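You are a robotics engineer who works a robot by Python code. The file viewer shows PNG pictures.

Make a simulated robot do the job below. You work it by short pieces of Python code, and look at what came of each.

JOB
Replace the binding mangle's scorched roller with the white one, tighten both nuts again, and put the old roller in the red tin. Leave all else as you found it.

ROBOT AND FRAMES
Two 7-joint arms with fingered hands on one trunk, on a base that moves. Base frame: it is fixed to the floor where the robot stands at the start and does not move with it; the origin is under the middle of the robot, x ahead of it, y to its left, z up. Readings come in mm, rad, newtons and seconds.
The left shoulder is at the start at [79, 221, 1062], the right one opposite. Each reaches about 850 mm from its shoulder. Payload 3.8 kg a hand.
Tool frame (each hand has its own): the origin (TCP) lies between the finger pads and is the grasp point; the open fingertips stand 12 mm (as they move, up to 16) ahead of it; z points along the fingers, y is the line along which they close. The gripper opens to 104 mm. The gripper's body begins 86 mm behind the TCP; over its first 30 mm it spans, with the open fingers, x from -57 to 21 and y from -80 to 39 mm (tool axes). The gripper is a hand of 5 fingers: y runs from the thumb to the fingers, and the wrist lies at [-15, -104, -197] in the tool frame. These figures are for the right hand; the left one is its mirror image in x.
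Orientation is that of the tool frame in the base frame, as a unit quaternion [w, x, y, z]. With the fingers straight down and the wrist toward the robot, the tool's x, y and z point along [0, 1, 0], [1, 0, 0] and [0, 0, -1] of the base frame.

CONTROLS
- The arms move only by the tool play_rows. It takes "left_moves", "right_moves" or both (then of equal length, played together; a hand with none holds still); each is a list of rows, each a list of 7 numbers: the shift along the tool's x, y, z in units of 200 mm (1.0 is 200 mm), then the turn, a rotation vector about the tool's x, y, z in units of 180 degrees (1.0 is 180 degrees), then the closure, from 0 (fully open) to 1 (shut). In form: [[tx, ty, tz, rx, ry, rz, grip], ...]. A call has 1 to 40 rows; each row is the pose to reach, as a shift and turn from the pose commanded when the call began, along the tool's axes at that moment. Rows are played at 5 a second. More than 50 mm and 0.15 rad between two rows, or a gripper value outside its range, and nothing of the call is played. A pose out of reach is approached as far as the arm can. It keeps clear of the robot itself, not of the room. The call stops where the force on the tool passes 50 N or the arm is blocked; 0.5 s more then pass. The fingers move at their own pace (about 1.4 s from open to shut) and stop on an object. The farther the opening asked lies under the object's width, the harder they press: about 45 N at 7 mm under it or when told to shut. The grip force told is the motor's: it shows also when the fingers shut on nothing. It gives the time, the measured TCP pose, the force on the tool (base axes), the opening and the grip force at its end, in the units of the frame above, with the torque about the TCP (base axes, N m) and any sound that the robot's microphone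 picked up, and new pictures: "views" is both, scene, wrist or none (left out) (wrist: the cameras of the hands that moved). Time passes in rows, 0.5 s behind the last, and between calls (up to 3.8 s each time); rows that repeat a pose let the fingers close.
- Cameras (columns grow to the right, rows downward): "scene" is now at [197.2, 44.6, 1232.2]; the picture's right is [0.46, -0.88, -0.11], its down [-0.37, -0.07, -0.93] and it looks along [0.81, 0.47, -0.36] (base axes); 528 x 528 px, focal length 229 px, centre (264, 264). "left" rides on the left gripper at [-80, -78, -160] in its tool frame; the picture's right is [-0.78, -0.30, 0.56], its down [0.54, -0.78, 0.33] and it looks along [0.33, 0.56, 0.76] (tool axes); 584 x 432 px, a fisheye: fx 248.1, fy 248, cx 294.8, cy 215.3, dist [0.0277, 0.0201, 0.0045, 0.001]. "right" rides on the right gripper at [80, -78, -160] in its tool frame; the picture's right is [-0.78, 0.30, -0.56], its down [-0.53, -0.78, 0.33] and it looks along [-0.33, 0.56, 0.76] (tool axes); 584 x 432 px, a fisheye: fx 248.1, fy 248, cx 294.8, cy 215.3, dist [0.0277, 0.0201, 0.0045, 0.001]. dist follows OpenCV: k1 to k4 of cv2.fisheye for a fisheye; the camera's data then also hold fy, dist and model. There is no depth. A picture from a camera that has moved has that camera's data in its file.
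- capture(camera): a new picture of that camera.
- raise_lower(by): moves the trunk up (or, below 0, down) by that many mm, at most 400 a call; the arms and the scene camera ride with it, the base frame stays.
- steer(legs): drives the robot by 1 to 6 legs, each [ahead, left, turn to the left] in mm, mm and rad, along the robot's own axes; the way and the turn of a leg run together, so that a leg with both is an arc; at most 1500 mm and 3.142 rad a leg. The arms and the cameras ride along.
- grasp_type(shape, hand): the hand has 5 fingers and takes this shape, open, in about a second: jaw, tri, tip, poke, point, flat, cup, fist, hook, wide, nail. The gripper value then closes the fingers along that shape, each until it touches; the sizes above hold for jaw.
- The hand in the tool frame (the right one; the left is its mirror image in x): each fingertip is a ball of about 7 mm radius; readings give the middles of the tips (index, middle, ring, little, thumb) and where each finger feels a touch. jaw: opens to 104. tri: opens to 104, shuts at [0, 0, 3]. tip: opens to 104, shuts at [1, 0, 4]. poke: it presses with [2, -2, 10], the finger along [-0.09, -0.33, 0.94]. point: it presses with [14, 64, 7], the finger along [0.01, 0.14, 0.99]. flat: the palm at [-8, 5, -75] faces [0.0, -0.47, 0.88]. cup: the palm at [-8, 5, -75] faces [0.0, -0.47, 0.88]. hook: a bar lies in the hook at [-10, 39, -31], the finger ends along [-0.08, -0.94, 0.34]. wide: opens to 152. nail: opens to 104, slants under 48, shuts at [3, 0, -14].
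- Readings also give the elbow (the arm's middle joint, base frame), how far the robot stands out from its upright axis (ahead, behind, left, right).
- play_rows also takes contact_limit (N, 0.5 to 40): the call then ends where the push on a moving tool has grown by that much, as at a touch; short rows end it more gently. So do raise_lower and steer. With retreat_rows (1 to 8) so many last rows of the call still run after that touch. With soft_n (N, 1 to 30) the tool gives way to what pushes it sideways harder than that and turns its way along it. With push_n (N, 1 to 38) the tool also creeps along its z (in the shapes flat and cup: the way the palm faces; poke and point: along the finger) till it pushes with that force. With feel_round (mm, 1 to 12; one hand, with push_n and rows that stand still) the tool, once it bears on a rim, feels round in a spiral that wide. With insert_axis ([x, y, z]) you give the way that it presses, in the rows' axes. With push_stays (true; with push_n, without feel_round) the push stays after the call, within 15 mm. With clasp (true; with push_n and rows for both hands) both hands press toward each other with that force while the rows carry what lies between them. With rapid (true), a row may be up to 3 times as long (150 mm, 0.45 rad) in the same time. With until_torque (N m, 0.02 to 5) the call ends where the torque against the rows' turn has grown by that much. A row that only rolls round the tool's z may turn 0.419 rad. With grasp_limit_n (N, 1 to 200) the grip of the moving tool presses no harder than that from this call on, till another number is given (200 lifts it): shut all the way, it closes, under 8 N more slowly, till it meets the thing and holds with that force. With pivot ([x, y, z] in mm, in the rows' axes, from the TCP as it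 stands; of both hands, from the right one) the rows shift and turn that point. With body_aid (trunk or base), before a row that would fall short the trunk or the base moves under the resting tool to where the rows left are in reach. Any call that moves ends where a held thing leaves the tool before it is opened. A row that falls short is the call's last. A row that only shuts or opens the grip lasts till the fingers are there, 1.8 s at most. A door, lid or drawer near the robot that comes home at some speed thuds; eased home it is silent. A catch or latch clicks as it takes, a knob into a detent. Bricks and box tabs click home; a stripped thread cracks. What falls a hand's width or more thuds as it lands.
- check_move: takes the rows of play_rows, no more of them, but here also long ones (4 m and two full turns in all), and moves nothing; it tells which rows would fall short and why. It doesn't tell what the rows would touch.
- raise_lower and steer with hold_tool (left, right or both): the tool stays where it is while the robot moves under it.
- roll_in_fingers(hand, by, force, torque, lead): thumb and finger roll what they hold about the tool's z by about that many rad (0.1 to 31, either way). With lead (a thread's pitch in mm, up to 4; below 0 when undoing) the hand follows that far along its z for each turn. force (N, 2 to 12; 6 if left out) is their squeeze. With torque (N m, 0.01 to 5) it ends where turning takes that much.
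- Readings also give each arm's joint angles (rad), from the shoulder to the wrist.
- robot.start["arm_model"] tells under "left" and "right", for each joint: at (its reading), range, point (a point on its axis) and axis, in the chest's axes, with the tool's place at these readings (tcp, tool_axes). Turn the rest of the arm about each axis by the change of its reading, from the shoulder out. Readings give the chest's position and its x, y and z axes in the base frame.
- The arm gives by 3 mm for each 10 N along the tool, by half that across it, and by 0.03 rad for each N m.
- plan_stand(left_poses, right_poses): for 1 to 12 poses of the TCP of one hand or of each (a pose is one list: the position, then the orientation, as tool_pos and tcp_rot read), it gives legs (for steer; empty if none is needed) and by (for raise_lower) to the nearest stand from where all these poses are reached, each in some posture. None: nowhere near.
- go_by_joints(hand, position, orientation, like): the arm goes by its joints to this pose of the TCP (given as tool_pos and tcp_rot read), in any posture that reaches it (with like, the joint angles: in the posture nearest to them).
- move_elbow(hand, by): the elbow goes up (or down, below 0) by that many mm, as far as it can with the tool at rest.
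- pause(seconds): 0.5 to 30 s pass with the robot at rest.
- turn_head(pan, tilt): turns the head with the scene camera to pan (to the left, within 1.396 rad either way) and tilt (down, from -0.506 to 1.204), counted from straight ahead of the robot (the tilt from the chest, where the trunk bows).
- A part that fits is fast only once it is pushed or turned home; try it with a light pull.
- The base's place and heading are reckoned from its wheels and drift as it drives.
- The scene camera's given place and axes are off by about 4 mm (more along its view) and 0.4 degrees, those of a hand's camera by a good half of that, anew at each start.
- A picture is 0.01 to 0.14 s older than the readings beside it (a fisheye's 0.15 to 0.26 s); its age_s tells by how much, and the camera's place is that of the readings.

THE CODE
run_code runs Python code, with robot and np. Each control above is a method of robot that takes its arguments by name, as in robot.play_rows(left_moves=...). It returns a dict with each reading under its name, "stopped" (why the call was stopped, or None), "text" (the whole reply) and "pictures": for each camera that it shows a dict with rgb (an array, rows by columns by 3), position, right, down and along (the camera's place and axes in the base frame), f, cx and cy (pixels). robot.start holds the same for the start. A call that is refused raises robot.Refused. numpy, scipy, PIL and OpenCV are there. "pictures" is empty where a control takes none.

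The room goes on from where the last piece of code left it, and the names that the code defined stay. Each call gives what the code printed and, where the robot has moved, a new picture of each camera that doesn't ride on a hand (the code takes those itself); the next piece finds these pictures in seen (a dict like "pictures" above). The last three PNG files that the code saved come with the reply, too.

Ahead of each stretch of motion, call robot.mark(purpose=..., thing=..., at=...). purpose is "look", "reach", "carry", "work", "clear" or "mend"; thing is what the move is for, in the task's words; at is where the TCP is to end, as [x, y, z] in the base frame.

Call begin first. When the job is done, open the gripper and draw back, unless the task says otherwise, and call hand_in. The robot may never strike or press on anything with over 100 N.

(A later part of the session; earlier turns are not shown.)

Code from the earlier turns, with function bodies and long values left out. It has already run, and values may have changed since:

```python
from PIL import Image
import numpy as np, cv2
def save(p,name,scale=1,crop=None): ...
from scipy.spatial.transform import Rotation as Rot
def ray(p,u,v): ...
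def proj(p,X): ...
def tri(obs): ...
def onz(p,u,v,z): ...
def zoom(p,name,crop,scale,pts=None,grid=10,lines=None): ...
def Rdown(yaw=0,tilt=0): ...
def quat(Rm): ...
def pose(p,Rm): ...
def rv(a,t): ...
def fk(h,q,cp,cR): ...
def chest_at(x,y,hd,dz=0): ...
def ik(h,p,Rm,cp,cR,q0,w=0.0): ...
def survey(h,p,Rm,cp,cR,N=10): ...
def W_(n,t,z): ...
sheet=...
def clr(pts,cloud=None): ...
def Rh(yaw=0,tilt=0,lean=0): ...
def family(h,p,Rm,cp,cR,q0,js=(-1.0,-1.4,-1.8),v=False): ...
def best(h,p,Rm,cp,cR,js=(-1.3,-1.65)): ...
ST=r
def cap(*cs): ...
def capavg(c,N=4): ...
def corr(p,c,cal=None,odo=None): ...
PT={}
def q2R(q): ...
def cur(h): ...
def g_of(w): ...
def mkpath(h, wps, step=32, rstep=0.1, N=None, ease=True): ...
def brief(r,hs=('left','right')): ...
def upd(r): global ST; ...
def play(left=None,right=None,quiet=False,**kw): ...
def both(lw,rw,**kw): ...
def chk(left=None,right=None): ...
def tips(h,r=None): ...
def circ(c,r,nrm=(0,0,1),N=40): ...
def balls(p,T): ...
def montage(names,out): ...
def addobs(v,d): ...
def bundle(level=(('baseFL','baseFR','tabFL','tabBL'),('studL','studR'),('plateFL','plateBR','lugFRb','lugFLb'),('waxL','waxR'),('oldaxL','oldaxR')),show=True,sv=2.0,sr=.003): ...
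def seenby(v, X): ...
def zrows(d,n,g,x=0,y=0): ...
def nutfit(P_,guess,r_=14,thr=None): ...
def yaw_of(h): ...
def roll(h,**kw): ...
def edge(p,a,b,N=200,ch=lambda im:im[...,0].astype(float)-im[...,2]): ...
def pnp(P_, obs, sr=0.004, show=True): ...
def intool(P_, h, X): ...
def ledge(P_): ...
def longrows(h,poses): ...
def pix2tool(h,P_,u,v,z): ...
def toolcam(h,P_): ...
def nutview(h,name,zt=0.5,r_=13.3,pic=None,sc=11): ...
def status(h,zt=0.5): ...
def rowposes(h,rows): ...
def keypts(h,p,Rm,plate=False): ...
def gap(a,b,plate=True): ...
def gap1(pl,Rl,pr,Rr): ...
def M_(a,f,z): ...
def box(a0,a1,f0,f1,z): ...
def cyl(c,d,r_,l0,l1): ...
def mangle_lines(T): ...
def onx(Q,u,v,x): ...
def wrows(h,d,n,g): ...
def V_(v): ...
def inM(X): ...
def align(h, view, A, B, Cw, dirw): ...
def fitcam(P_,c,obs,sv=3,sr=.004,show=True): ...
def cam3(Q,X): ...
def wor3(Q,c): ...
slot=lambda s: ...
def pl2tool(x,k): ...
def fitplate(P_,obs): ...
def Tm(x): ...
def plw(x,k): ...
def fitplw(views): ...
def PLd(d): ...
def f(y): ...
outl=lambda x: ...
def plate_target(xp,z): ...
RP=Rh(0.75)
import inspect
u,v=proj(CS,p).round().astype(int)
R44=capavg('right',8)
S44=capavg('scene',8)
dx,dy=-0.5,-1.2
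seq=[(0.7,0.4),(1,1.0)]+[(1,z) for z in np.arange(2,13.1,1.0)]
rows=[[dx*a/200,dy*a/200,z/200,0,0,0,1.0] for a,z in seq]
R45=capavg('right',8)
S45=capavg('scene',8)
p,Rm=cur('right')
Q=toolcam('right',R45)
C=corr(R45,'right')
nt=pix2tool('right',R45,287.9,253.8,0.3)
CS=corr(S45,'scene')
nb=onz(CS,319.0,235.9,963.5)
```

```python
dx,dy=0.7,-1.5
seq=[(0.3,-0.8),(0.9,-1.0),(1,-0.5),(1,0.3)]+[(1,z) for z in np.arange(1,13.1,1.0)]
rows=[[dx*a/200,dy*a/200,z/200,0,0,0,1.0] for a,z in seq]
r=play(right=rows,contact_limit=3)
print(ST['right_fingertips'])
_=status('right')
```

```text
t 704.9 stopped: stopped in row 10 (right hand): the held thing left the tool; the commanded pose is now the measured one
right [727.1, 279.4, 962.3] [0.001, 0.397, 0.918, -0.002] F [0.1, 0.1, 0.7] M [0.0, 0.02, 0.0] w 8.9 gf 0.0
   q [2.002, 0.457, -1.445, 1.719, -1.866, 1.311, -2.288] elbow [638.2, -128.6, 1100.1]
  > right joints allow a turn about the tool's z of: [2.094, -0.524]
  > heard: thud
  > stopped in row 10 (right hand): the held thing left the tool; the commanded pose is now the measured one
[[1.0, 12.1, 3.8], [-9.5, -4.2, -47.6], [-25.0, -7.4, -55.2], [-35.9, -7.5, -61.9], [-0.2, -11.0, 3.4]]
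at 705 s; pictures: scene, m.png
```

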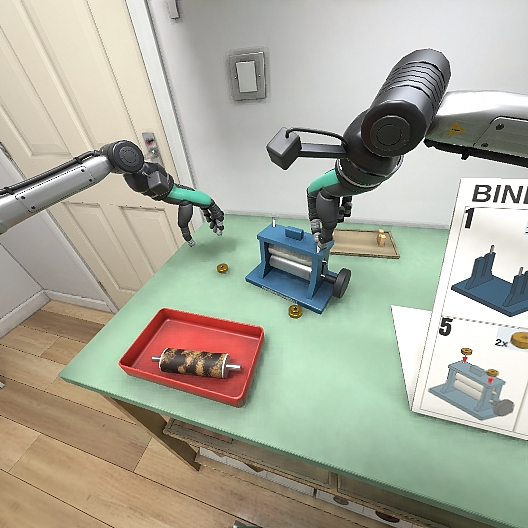

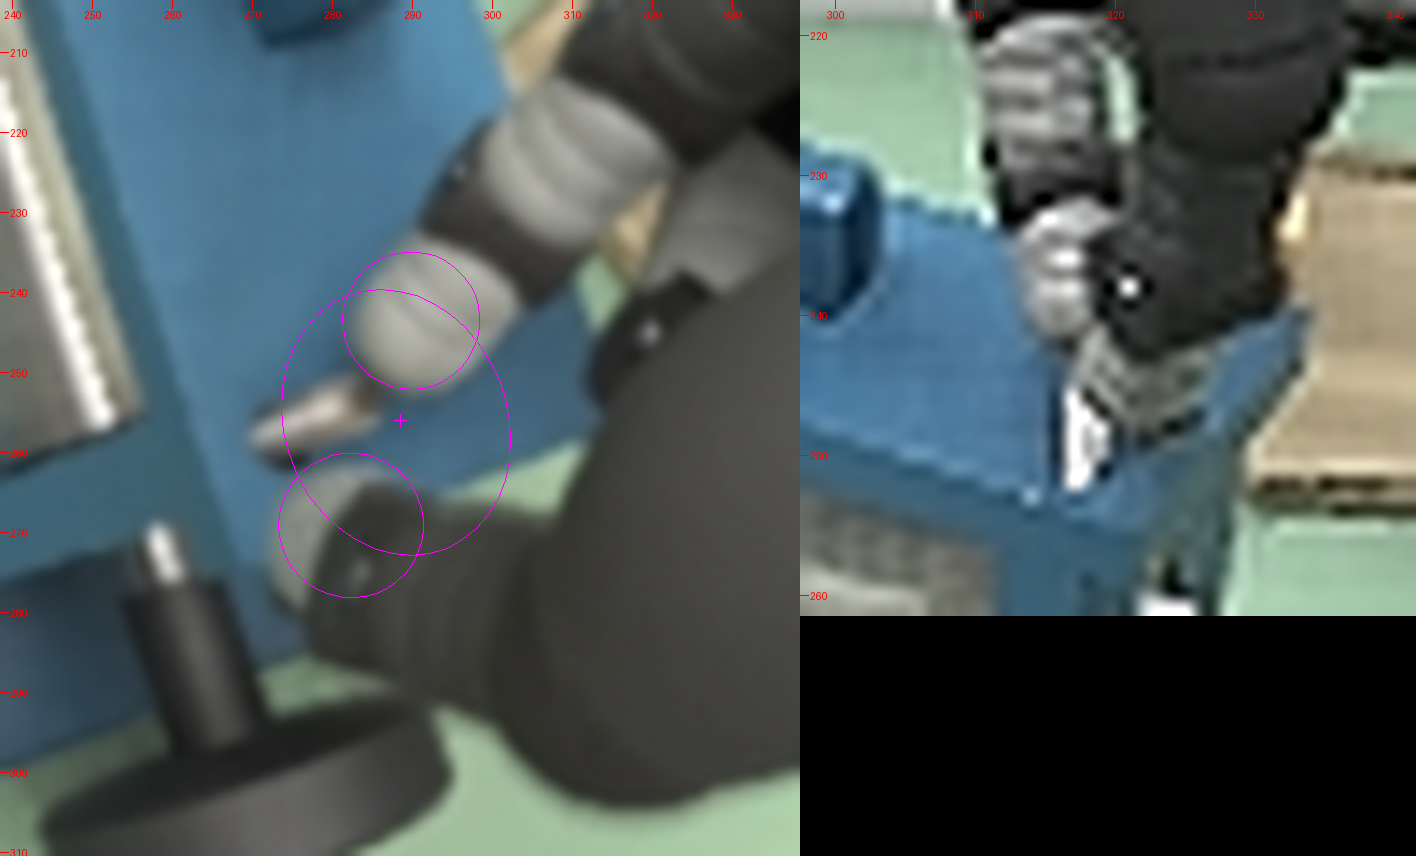

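```python
r=upd(robot.pause(seconds=1.0));brief(r,['right'])
R46=capavg('right',8);S46=capavg('scene',8);L46=capavg('left',6);p,Rm=cur('right')
Q=toolcam('right',R46);C=corr(R46,'right')
zoom(Q,'n.png',(255,230,315,282),17)
Image.fromarray(R46['rgb']).resize((1168,864),Image.LANCZOS).save('r.png')
zoom(corr(S46,'scene'),'b.png',(240,215,360,335),9)
```

```text
t 706.0 stopped: None
right [727.2, 278.7, 964.3] [0.001, 0.397, 0.918, -0.001] F [2.7, 2.2, 3.6] M [0.05, -0.06, 0.01] w 0.1 gf 6.0
   q [2.004, 0.459, -1.445, 1.721, -1.868, 1.309, -2.286] elbow [638.2, -128.6, 1100.1]
  > left_mean force: [0.17, 0.01, -0.22]
  > right_mean force: [1.51, 1.48, 2.02]
  > right_touch: [[0.9, 3.1, 5.6], -, -, -, -]
at 706 s; pictures: scene, n.png, r.png, b.png
```

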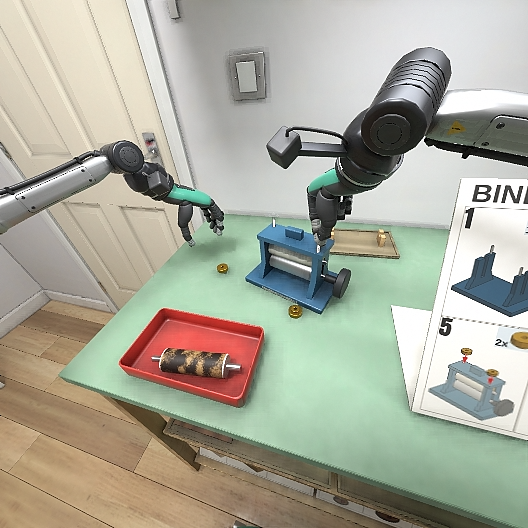

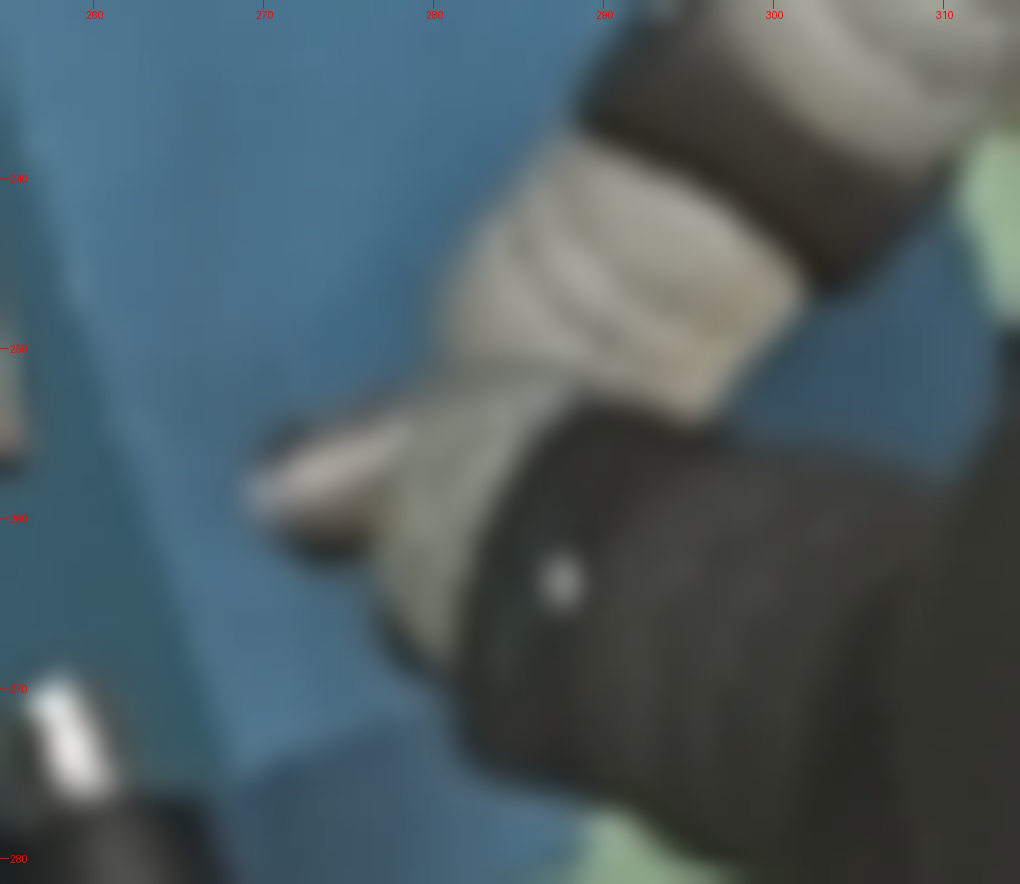

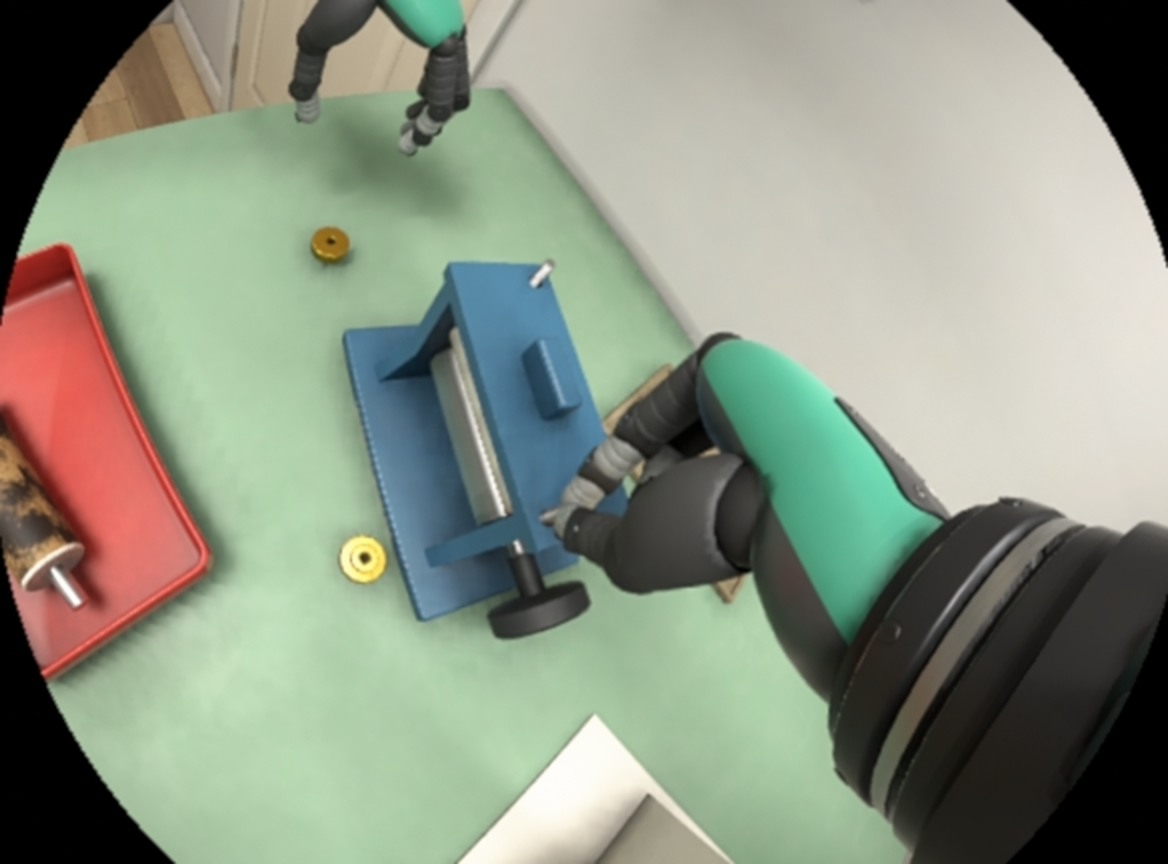

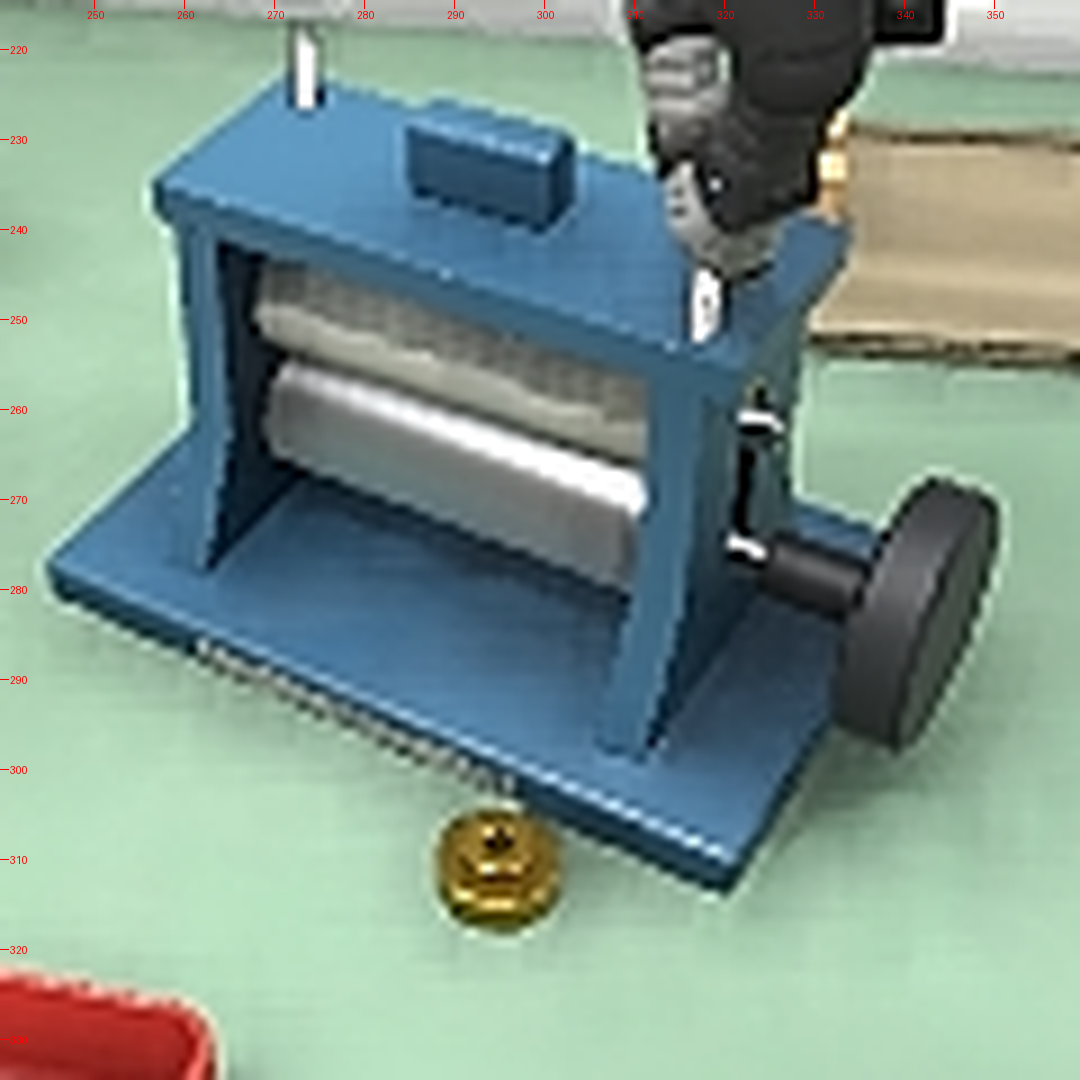

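```python
CS=corr(S46,'scene');CL=corr(L46,'left')
a=onz(C,181.5,279.3,829);b=onz(CS,294.8,310.3,829);print(a,b)
zoom(C,'n.png',(160,258,205,300),22,lines=[circ(a,13.3)])
zoom(CS,'b.png',(282,298,308,322),36)
u_,v_=proj(CL,a).round().astype(int);print(u_,v_)
zoom(CL,'l.png',(u_-22,v_-20,u_+22,v_+20),22)
for z in (6,7,8,9): print(z,pix2tool('right',R46,283.5,253.7,z).round(1),pix2tool('right',R46,273.3,258.2,z+16).round(1))
```

```text
[668.9 296.8 829. ] [666.6 295.4 829. ]
524 107
6 [2.2 2.3 6. ] [ 2.4  1.6 22. ]
7 [1.8 2.8 7. ] [ 1.9  2.  23. ]
8 [1.3 3.3 8. ] [ 1.5  2.5 24. ]
9 [0.9 3.8 9. ] [ 1.1  2.9 25. ]
at 706 s; pictures: n.png, b.png, l.png
```

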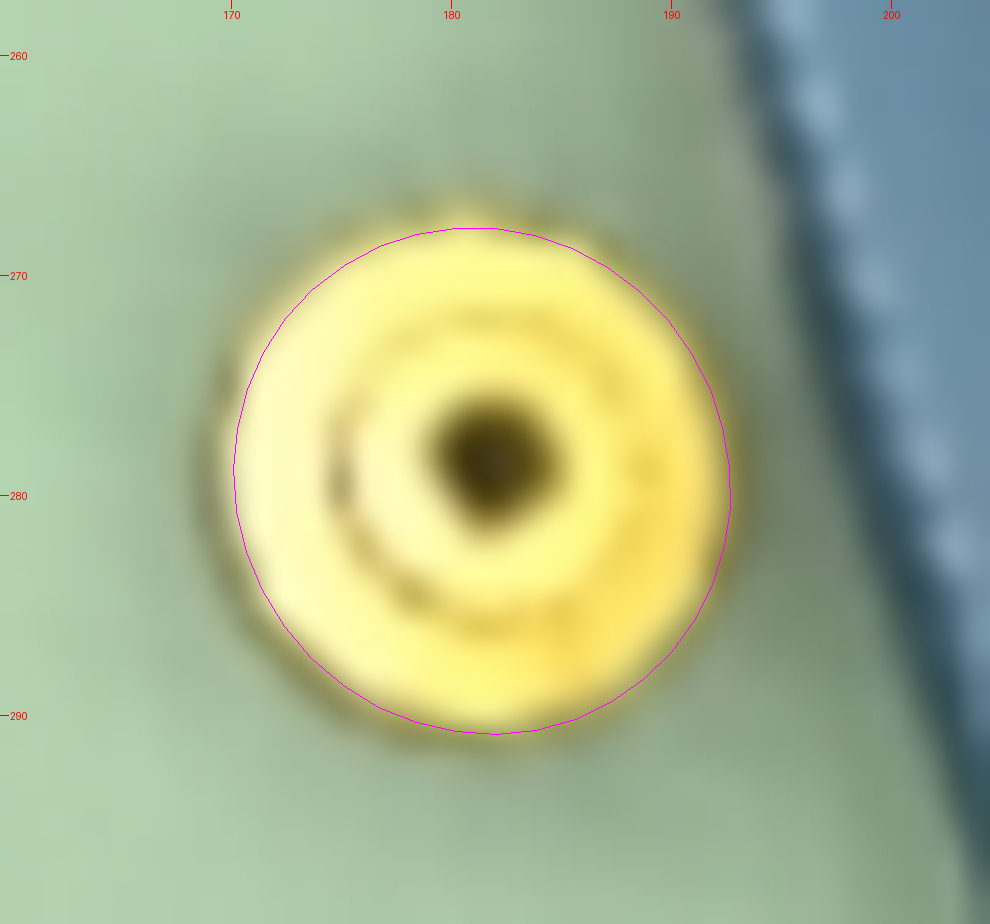

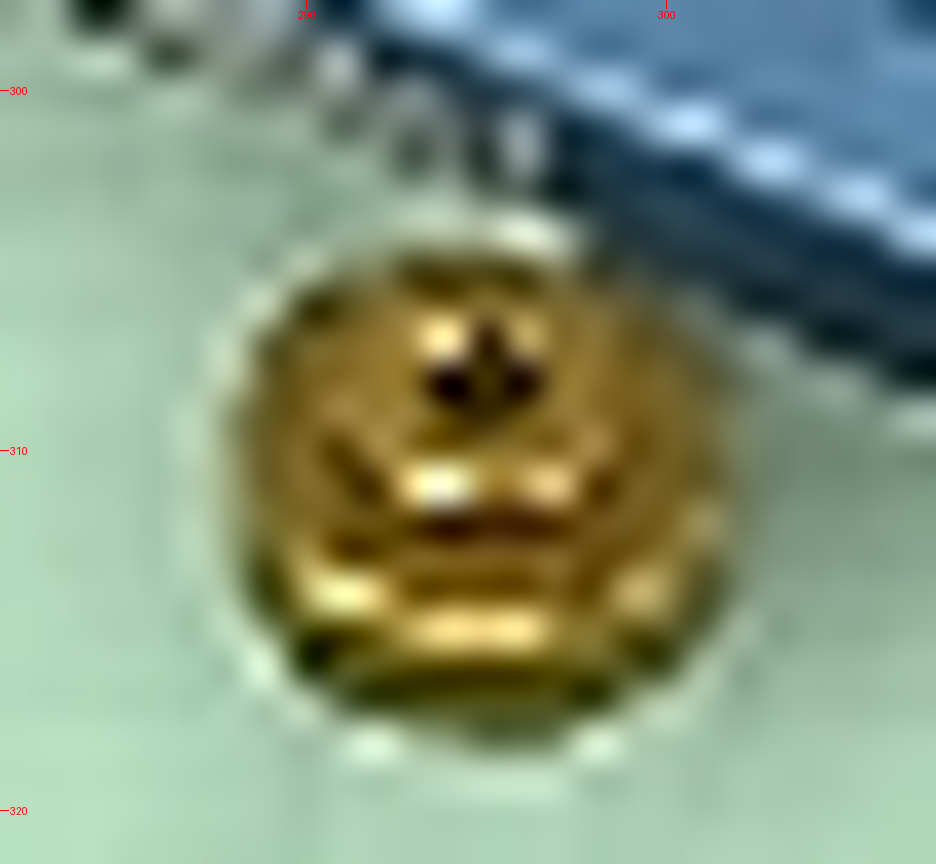

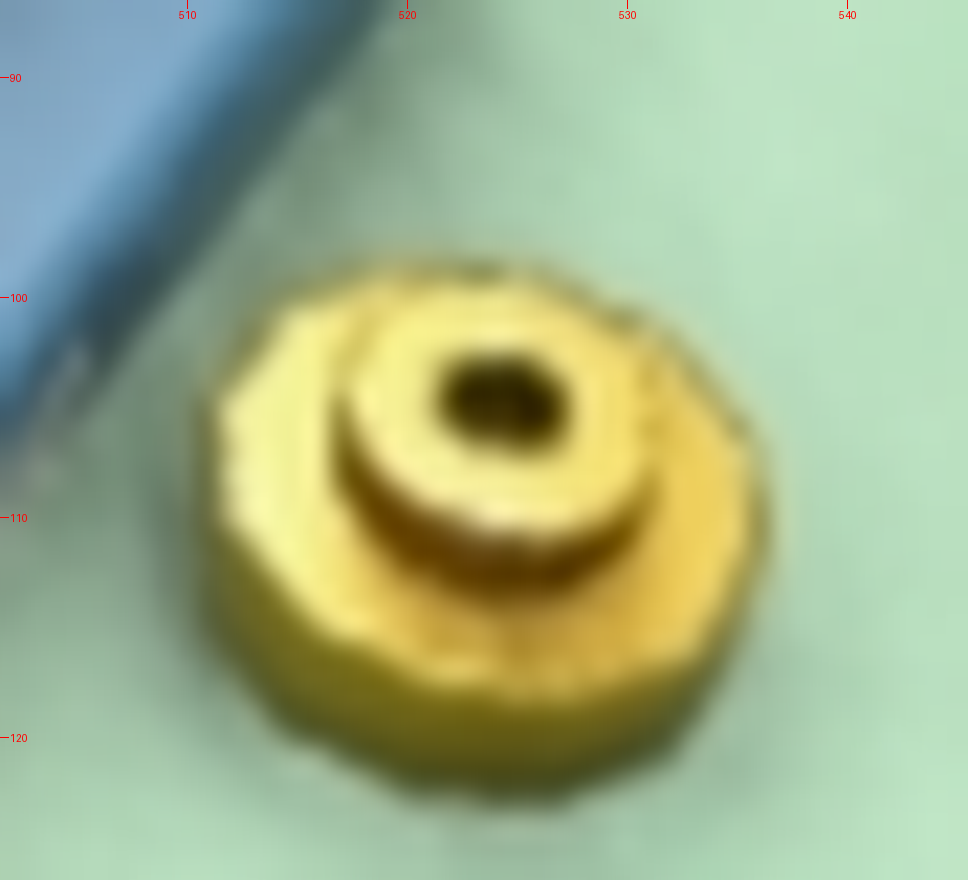

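```python
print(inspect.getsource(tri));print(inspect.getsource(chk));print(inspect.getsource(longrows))
al=onz(CL,524.0,108.0,830)
print(al,CL['position'],np.linalg.norm(al-CL['position']))
zoom(CL,'l.png',(u_-22,v_-20,u_+22,v_+20),22,lines=[circ(al,13.6),circ(al-[0,0,8],13.6),circ(al,7.8),circ(al+[0,0,5],7.8),circ(al+[0,0,5],3.2)])
print(robot.start['arm_model']['right'])
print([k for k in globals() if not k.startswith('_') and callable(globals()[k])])
```

```text
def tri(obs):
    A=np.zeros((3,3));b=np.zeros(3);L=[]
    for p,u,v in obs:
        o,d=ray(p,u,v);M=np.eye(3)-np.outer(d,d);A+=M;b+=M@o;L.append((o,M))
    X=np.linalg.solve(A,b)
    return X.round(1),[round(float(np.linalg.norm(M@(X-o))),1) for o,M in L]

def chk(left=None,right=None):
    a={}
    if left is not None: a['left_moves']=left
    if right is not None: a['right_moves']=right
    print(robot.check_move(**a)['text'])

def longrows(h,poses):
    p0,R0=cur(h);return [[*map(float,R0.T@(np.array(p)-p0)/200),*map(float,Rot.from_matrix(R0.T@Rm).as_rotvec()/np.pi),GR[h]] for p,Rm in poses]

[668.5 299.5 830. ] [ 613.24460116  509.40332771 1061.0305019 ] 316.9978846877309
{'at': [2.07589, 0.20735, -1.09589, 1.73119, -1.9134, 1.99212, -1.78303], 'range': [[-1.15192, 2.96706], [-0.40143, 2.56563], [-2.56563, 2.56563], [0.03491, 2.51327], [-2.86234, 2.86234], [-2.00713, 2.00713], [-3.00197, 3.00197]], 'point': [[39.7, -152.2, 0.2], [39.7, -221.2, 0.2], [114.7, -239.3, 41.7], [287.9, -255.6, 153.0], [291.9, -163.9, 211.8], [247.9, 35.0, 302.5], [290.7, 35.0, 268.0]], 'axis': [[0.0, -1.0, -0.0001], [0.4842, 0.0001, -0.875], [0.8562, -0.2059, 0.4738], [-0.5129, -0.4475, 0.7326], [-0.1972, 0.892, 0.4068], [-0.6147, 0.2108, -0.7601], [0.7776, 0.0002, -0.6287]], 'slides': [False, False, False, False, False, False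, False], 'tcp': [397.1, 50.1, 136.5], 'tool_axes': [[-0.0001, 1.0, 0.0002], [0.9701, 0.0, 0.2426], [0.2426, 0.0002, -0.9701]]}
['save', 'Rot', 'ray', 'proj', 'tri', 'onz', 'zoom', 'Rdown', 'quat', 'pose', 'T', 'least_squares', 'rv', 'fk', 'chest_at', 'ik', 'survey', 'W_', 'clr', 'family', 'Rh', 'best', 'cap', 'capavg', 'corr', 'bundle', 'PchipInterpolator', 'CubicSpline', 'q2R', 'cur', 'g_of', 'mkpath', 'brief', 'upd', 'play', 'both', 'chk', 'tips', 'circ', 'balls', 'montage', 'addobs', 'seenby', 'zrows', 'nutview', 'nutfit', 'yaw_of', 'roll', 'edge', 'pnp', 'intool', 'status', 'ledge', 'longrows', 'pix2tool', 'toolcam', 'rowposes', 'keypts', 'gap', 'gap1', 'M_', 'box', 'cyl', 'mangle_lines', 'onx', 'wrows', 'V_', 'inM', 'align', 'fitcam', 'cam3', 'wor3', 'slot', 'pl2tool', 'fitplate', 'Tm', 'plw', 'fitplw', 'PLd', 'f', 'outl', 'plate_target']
at 706 s; pictures: l.png
```

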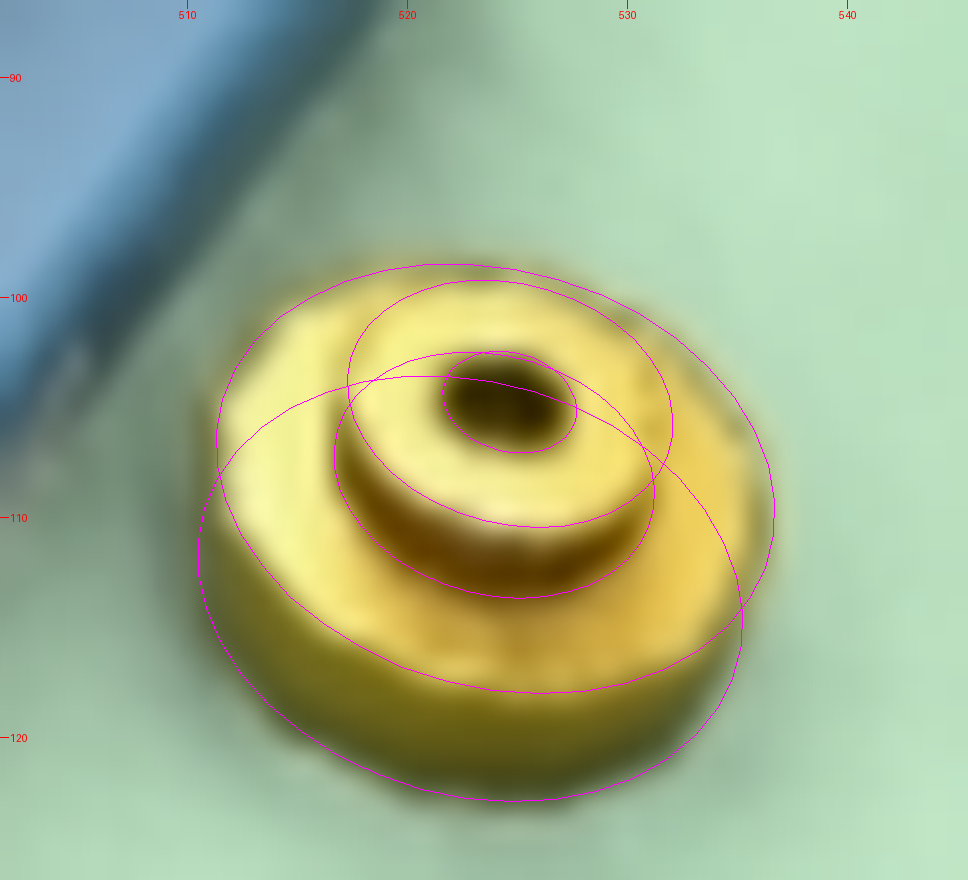

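```python
def RL(yaw,a,t=0): return Rh(yaw)@rv([0,1,0],-np.radians(a))@rv([1,0,0],t)
cp=np.array(ST['chest position']);cR=np.array(ST['chest axes']).T
q0=np.array(ST['right_joint angles'])
print(fk('right',q0,cp,cR)[0],cur('right')[0])
NF=np.array([668.0,297.0,821.3])
for yaw in (0.7,0.9,1.1,1.3,1.5):
    for a in (30,45):
        print('pick',yaw,a,family('right',NF+[0,0,10],RL(yaw,a),cp,cR,q0,js=(-0.8,-1.2,-1.6,-2.0)))
for yaw in (0,0.3,0.6,0.9):
    for a in (-45,-60):
        print('put',yaw,a,family('right',np.array([600,230,840.]),RL(yaw,a),cp,cR,q0,js=(-0.8,-1.2,-1.6,-2.0)))
```

```text
[728.00401634 279.09790353 964.83373491] [727.2 278.7 964.3]
pick 0.7 30 [-1.6 m0.26(j6) c86 ez1020] [-2.0 m0.38(j2) c147 ez1149]
pick 0.7 45 [-1.6 m0.06(j6) c85 ez990] [-2.0 m0.24(j2) c150 ez1124]
pick 0.9 30 [-1.6 m0.38(j5) c88 ez1019] [-2.0 m0.47(j2) c141 ez1150]
pick 0.9 45 [-1.6 m0.12(j5) c81 ez986] [-2.0 m0.34(j2) c142 ez1129]
pick 1.1 30 [-1.2 m0.03(j5) c69 ez898] [-1.6 m0.37(j5) c90 ez1019] [-2.0 m0.57(j3) c134 ez1147]
pick 1.1 45 [-1.6 m0.10(j5) c82 ez985] [-2.0 m0.45(j2) c137 ez1129]
pick 1.3 30 [-1.2 m0.08(j7) c71 ez905] [-1.6 m0.40(j5) c92 ez1020] [-2.0 m0.53(j4) c125 ez1141]
pick 1.3 45 [-1.6 m0.09(j5) c85 ez986] [-2.0 m0.37(j5) c131 ez1123]
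pick 1.5 30 [-1.6 m0.23(j7) c92 ez1022] [-2.0 m0.50(j4) c112 ez1133]
pick 1.5 45 [-1.6 m0.12(j5) c89 ez989] [-2.0 m0.27(j5) c122 ez1115]
put 0 -45 [-2.0 m0.00(j4) c122 ez1064]
put 0 -60 
put 0.3 -45 [-0.8 m0.06(j4) c88 ez850] [-1.2 m0.06(j4) c88 ez929] [-1.6 m0.06(j4) c88 ez993] [-2.0 m0.06(j4) c88 ez1061]
put 0.3 -60 [-0.8 m0.09(j4) c69 ez867] [-1.2 m0.00(j5) c69 ez928]
put 0.6 -45 [-0.8 m0.19(j4) c53 ez878] [-1.2 m0.19(j4) c53 ez948] [-1.6 m0.19(j4) c53 ez1005] [-2.0 m0.19(j4) c53 ez1064]
put 0.6 -60 [-0.8 m0.26(j4) c30 ez883] [-1.2 m0.26(j4) c30 ez942] [-1.6 m0.26(j4) c30 ez989] [-2.0 m0.16(j5) c30 ez1038]
put 0.9 -45 [-0.8 m0.38(j4) c18 ez882] [-1.2 m0.38(j4) c18 ez951] [-1.6 m0.38(j4) c18 ez1010] [-2.0 m0.38(j4) c18 ez1070]
put 0.9 -60 [-0.8 m0.31(j7) c6 ez877] [-1.2 m0.22(j7) c6 ez939] [-1.6 m0.03(j7) c6 ez992]
at 706 s; pictures: none, as the robot has not moved
```

```python
TIN=[onz(CS,*uv,860) for uv in ((163,307.5),(264.5,326.5),(243.5,400),(118,361))];print(np.round(TIN))
print(onz(C,104,277,860),onz(C,35,122,860))
print(sheet.shape,sheet.min(0),sheet.max(0))
for spot in ([600,260],[610,280],[620,290],[590,240]):
  for yaw in (0.2,0.35,0.5):
    print(spot,yaw,family('right',np.array([*spot,836.]),RL(yaw,-48),cp,cR,q0,js=(-1.2,-1.6,-2.0)))
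for yaw in (1.0,1.2,1.4,1.5):
    R_=RL(yaw,48);print(yaw,'cam',(NF+[0,0,10]+R_@np.array([80,-78,-160])).round(),family('right',NF+[0,0,10],R_,cp,cR,q0,js=(-1.6,-1.8,-2.0),v=True))
```

```text
[[528. 505. 860.]
 [587. 313. 860.]
 [477. 276. 860.]
 [420. 478. 860.]]
[589.  319.8 860. ] [533.9 508.1 860. ]
(424, 3) [ 602.075 -294.829  820.   ] [ 902.88   143.707 1082.   ]
[600, 260] 0.2 [-1.2 m0.02(j5) c97 ez895] [-1.6 m0.01(j5) c97 ez973]
[600, 260] 0.35 [-1.2 m0.15(j4) c78 ez912] [-1.6 m0.15(j5) c78 ez983] [-2.0 m0.03(j5) c78 ez1058]
[600, 260] 0.5 [-1.2 m0.21(j4) c59 ez924] [-1.6 m0.21(j4) c59 ez991] [-2.0 m0.17(j5) c59 ez1060]
[610, 280] 0.2 [-1.2 m0.03(j5) c96 ez890] [-1.6 m0.04(j5) c96 ez973] [-2.0 m0.00(j5) c96 ez1064]
[610, 280] 0.35 [-1.2 m0.21(j5) c77 ez905] [-1.6 m0.17(j5) c77 ez982] [-2.0 m0.05(j5) c77 ez1064]
[610, 280] 0.5 [-1.2 m0.29(j4) c59 ez917] [-1.6 m0.29(j4) c59 ez989] [-2.0 m0.18(j5) c59 ez1065]
[620, 290] 0.2 [-1.2 m0.05(j5) c94 ez890] [-1.6 m0.06(j5) c94 ez975] [-2.0 m0.02(j5) c94 ez1068]
[620, 290] 0.35 [-1.2 m0.23(j5) c75 ez905] [-1.6 m0.19(j5) c75 ez983] [-2.0 m0.07(j5) c75 ez1067]
[620, 290] 0.5 [-1.2 m0.34(j4) c56 ez916] [-1.6 m0.34(j4) c56 ez990] [-2.0 m0.20(j5) c56 ez1068]
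[590, 240] 0.2 [-1.2 m0.01(j5) c103 ez903] [-1.6 m0.00(j5) c103 ez975]
[590, 240] 0.35 [-1.2 m0.08(j4) c84 ez921] [-1.6 m0.08(j4) c84 ez985] [-2.0 m0.01(j5) c84 ez1052]
[590, 240] 0.5 [-1.2 m0.14(j4) c66 ez933] [-1.6 m0.14(j4) c66 ez993] [-2.0 m0.14(j4) c66 ez1055]
1.0 cam [481. 325. 879.] [-1.6 m0.05(j5) c80 ez977][ 1.59  0.1  -1.6   1.84 -2.82  1.79 -2.52] [-1.8 m0.30(j5) c101 ez1049][ 1.85  0.06 -1.8   1.84 -2.57  1.69 -2.3 ] [-2.0 m0.37(j2) c138 ez1124][ 2.13 -0.03 -2.    1.84 -2.33  1.52 -2.1 ]
1.2 cam [479. 287. 879.] [-1.6 m0.03(j5) c82 ez976][ 1.58  0.21 -1.6   1.96 -2.84  1.63 -2.63] [-1.8 m0.21(j5) c101 ez1046][ 1.85  0.18 -1.8   1.96 -2.65  1.54 -2.41] [-2.0 m0.40(j5) c132 ez1121][ 2.12  0.09 -2.    1.96 -2.47  1.39 -2.19]
1.4 cam [485. 249. 879.] [-1.6 m0.03(j5) c85 ez978][ 1.58  0.33 -1.6   2.06 -2.83  1.44 -2.75] [-1.8 m0.15(j5) c102 ez1044][ 1.84  0.3  -1.8   2.06 -2.71  1.36 -2.54] [-2.0 m0.27(j5) c126 ez1113][ 2.1   0.22 -2.    2.06 -2.59  1.24 -2.32]
1.5 cam [490. 231. 879.] [-1.6 m0.05(j5) c87 ez980][ 1.59  0.39 -1.6   2.09 -2.82  1.33 -2.81] [-1.8 m0.14(j5) c103 ez1042][ 1.83  0.36 -1.8   2.09 -2.73  1.25 -2.61] [-2.0 m0.22(j5) c123 ez1109][ 2.08  0.28 -2.    2.09 -2.65  1.15 -2.39]
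at 706 s; pictures: none, as the robot has not moved
```

```python
pv=np.array([0.7,37.3,1.1]);pv/=np.linalg.norm(pv);axx=np.cross(pv,[0,1,0]);RAL=Rot.from_rotvec(axx/np.linalg.norm(axx)*np.arcsin(np.linalg.norm(axx))).as_matrix()
PM=np.array([-0.35,-1.05,3.65])
def RLa(yaw,a): return RL(yaw,a)@RAL
def tcp_for(c,R_): return np.array(c,float)-R_@PM
HS=[([0,30,4],7),([5,52,-30],11),([8,35,-85],16),([0,-30,3],7),([0,-55,-30],13),([2,-55,-90],22),([-25,25,-50],12),([-46,20,-55],12),([-36,-8,-62],7),([80,-78,-160],30),([-15,-104,-197],45)]
HS+=[([x,y,z],2) for x in (-57,21) for y in (-80,-20,39) for z in (-86,-116)]
def seg_cloud(a,b,n=25): return np.linspace(np.array(a,float),np.array(b,float),n)
tin_c=np.vstack([seg_cloud(TIN[i],TIN[(i+1)%4],60) for i in range(4)])
man_c=np.vstack([seg_cloud([720,272,937],[727,416,937],50),seg_cloud([720,272,937],[777,270,937]),seg_cloud([720,278,926],[703,279,831],40),seg_cloud([720,289,926],[703,290,831],40),seg_cloud([726,404,926],[709,405,831],40),seg_cloud([689,251,831],[698,439,831],70),seg_cloud([689,251,831],[806,246,831],40),seg_cloud(PT['studRb'],PT['studR']+[0,0,3],8),np.array(circ([748,225,870],34,nrm=(0,1,0)))])
def clearance(poses,names=('tin','man','sheet','table')):
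    out={}
    for nm,cl in (('tin',tin_c),('man',man_c),('sheet',sheet)):
        out[nm]=[int(min(np.linalg.norm(cl-(p_+R_@np.array(k,float)),axis=1).min()-r_ for k,r_ in HS)) for p_,R_ in poses]
    out['table']=[int(min((p_+R_@np.array(k,float))[2]-r_ for k,r_ in HS[1:3]+HS[4:])-821.5) for p_,R_ in poses]
    for k,v in out.items(): print(k,v)
RPK=RLa(1.45,45);NC=np.array([668.5,297.0,828.5])
p,Rm=cur('right')
wps=[(p+[0,0,14],RP,g_of(20)),(np.array([700,285,985]),RL(0.85,8),g_of(46)),(np.array([668,292,935]),RL(1.2,30),g_of(46)),(tcp_for(NC+[-2,0,45],RPK),RPK,g_of(46)),(tcp_for(NC+[0,0,16],RPK),RPK,g_of(46))]
rows=mkpath('right',wps,step=26,rstep=0.11);print(len(rows))
clearance(rowposes('right',rows)+[(tcp_for(NC,RPK),RPK)])
chk(right=rows+longrows('right',[(tcp_for(NC,RPK),RPK)]))
RPT=RLa(0.35,-48);SP=np.array([605,255,835.0])
mid=[(tcp_for(NC+[0,0,14],RPK),RPK),(tcp_for([645,285,858],RLa(1.2,28)),RLa(1.2,28)),(tcp_for([615,265,862],RLa(0.8,-5)),RLa(0.8,-5)),(tcp_for(SP+[0,0,16],RLa(0.45,-38)),RLa(0.45,-38)),(tcp_for(SP,RPT),RPT)]
clearance(mid)
```

```text
16
tin [165, 166, 160, 154, 148, 140, 129, 118, 108, 100, 92, 74, 57, 44, 34, 26, 16]
man [22, 25, 25, 30, 34, 32, 30, 30, 33, 39, 47, 46, 42, 36, 25, 17, 13]
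sheet [59, 61, 73, 87, 95, 102, 108, 111, 114, 116, 116, 116, 115, 114, 113, 112, 113]
table [171, 176, 179, 180, 177, 169, 158, 144, 129, 115, 100, 83, 68, 54, 42, 31, 15]
every row is in reach
right fingertips at the last pose, as now bent (base frame): [[669.0, 305.0, 826.0], [634.0, 297.0, 873.0], [639.0, 292.0, 890.0], [643.0, 291.0, 902.0], [667.0, 294.0, 827.0]]
tin [25, 57, 48, 57, 58]
man [16, 38, 41, 43, 29]
sheet [112, 107, 81, 37, 30]
table [29, 51, 59, 35, 6]
at 706 s; pictures: scene
```

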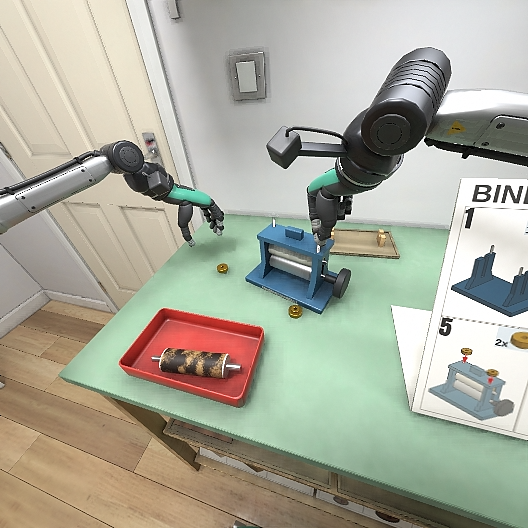

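```python
robot.mark(purpose='mend',thing='right nut',at=[float(x) for x in tcp_for(NC,RPK)])
r=play(right=rows+[rows[-1]])
r=upd(robot.pause(seconds=0.5))
R47=capavg('right',6);S47=capavg('scene',6);L47=capavg('left',6);p,Rm=cur('right')
print(p+Rm@PM,Rot.from_matrix(Rm@RPK.T).as_rotvec().round(3),ST['right_fingertips'])
def nutlines(c0,up=True):
    c0=np.array(c0,float)
    if up: return [circ(c0,13.5),circ(c0+[0,0,8],13.5),circ(c0+[0,0,13],7.8)]
    return [circ(c0+[0,0,5],13.5),circ(c0+[0,0,13],13.5),circ(c0+[0,0,13],3.2)]
def tipsw(h):
    p,Rm=cur(h);return [p+Rm@np.array(ST[h+'_fingertips'][i]) for i in (0,4)]
def three(c0,pics,up=True,half=(45,26,36),h='right'):
    for (nm,P_),hf in zip(pics,half):
        Cc=corr(P_,nm);u,v=proj(Cc,np.array(c0)+[0,0,10]).round().astype(int)
        zoom(Cc,nm[0]+'.png',(u-hf,v-hf,u+hf,v+hf),int(480/hf),lines=nutlines(c0,up)+balls(Cc,tipsw(h)))
three([668.5,297,821.5],[('right',R47),('scene',S47),('left',L47)])
```

```text
t 709.8 stopped: None
right [665.7, 299.1, 847.2] [0.381, 0.06, 0.923, -0.007] F [0.5, 0.4, -0.6] M [0.05, 0.04, 0.0] w 45.0 gf 0.0
   q [1.99, 0.337, -1.869, 2.093, -2.613, 1.204, -2.457] elbow [640.8, -87.7, 1086.1]
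  > right joints allow a turn about the tool's z of: [1.222, -0.524]
[668.37874302 297.91384449 844.80884132] [ 0.001  0.008 -0.002] [[0.4, 30.1, 3.5], [-8.0, -4.9, -47.8], [-25.7, -6.8, -56.1], [-36.0, -8.3, -62.3], [0.5, -31.7, 3.3]]
at 710 s; pictures: scene, r.png, s.png, l.png
```

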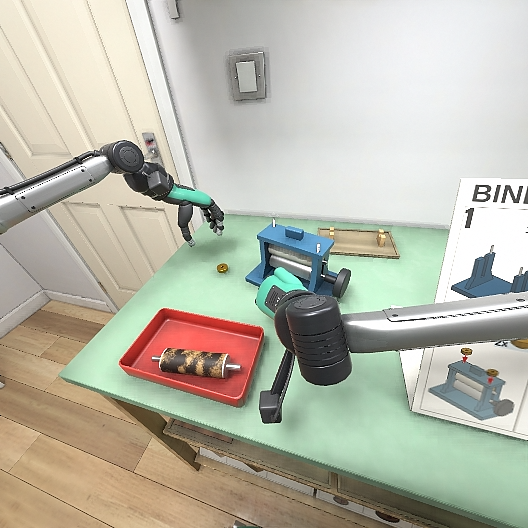

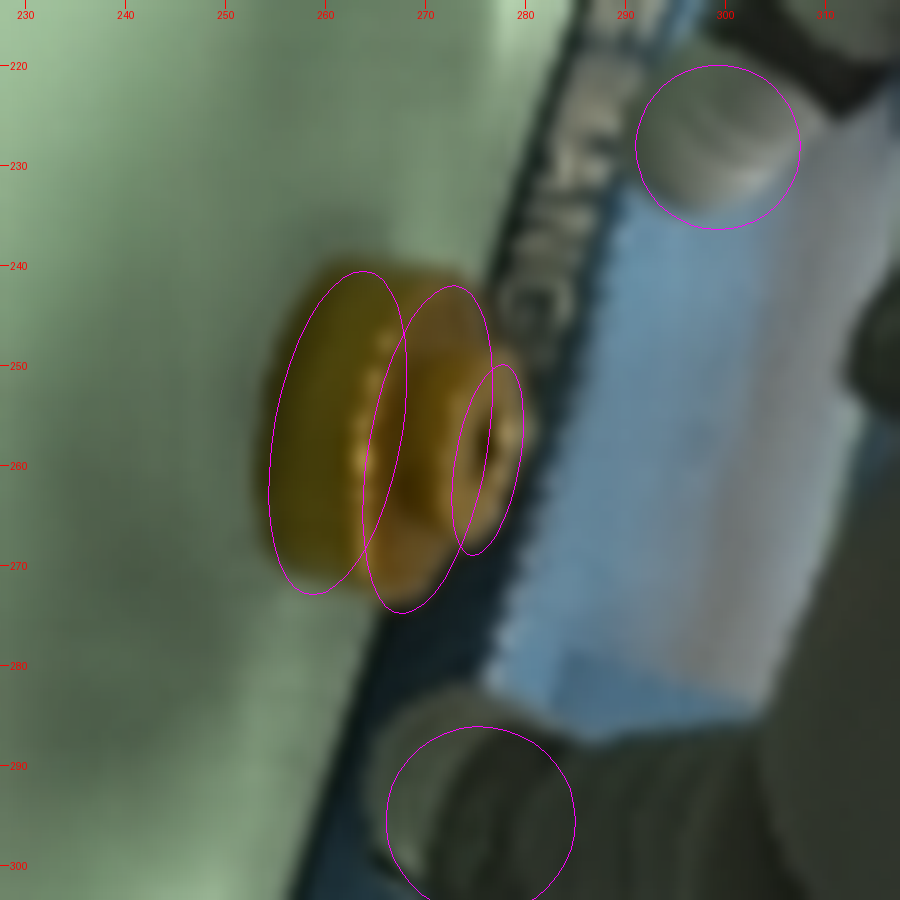

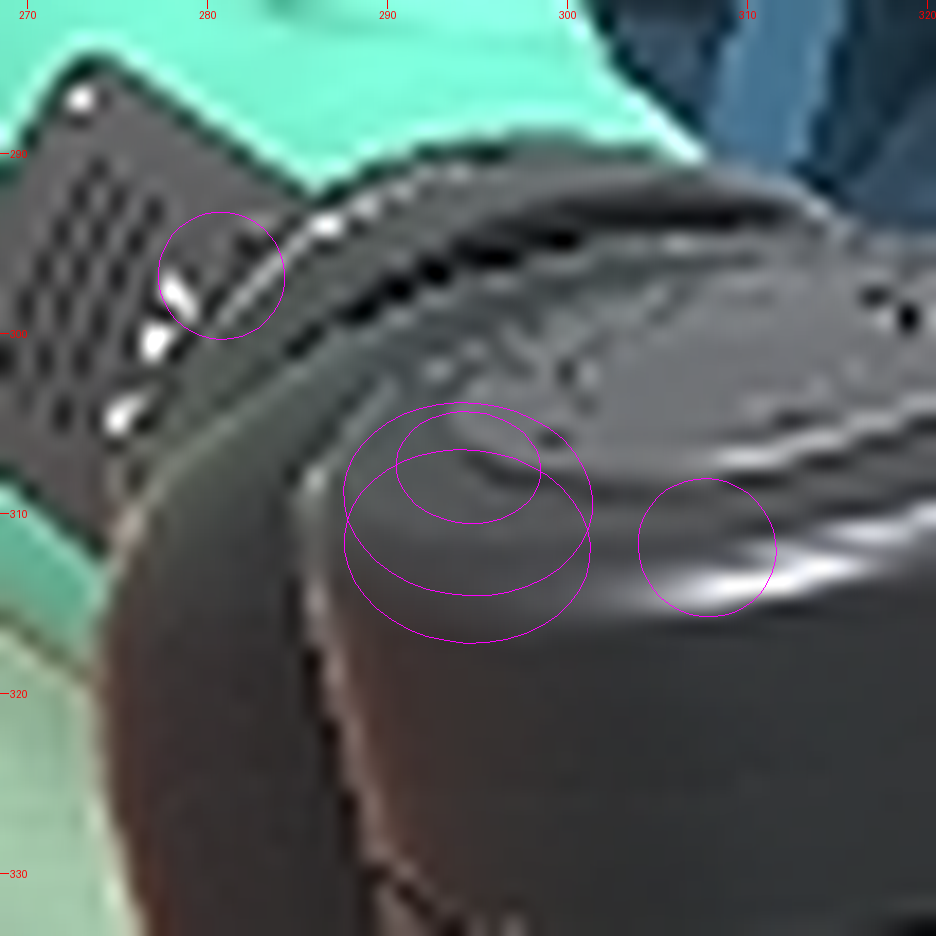

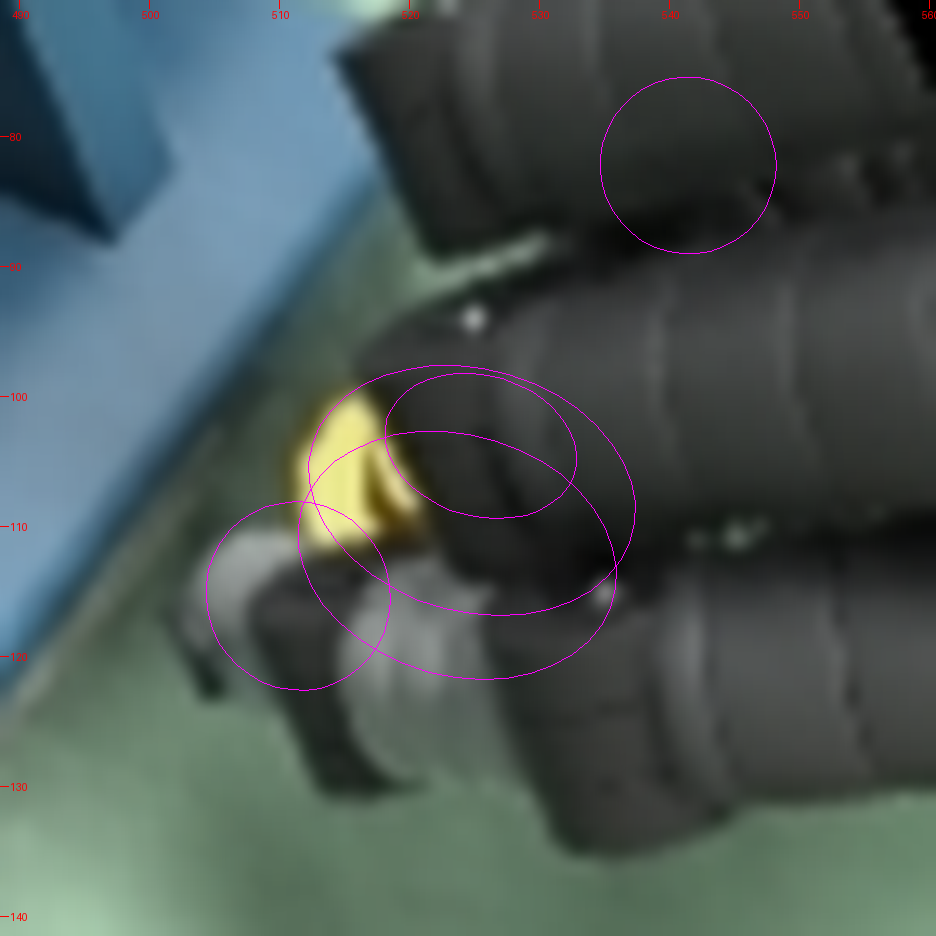

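```python
C=corr(R47,'right')
d=intool(C,'right',np.array([668.0,298.0,828.3]))-PM;dw=Rm@d;print(d,dw)
rows=wrows('right',[dw[0],dw[1],dw[2]+4],4,g_of(42))
last=np.array(rows[-1][:3]);dn=Rm.T@np.array([0,0,-1.])/200
rows+=[[*map(float,last+dn*k),0,0,0,g_of(42)] for k in (1.2,2.4,3.4,4.2,5.0,5.8)]
r=play(right=rows,contact_limit=3)
p,Rm=cur('right');print(p+Rm@PM,ST['right_fingertips'],ST.get('right_touch') if 'right_touch' in r else None)
R48=capavg('right',6);L48=capavg('left',6)
three([668.5,298,821.3],[('right',R48),('left',L48)],half=(45,36))
```

```text
[ 9.35863847 -1.39288278 11.04118073] [  0.96173174  -1.01289733 -14.47345913]
t 713.1 stopped: stopped in row 10 (right hand): the force on the tool changed by as much as was asked; the commanded pose now lies on the row's line, as far along as the tool got
right [666.4, 297.9, 832.1] [0.381, 0.059, 0.923, -0.008] F [0.6, 1.1, 2.2] M [-0.1, 0.01, 0.01] w 41.3 gf 0.1
   q [1.967, 0.333, -1.892, 2.087, -2.649, 1.201, -2.44] elbow [640.9, -90.6, 1078.0]
  > right_touch: [-, -, -, -, [2.8, -32.4, 12.2]]
  > right joints allow a turn about the tool's z of: [1.92, -0.524]
  > stopped in row 10 (right hand): the force on the tool changed by as much as was asked; the commanded pose now lies on the row's line, as far along as the tool got
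[669.08740015 296.60361475 829.72412843] [[0.1, 27.6, 3.6], [-8.4, -4.0, -47.3], [-25.1, -7.7, -55.0], [-35.7, -7.2, -62.7], [-1.3, -29.9, 3.0]] [None, None, None, None, [2.8, -32.4, 12.2]]
at 713 s; pictures: scene, r.png, l.png
```

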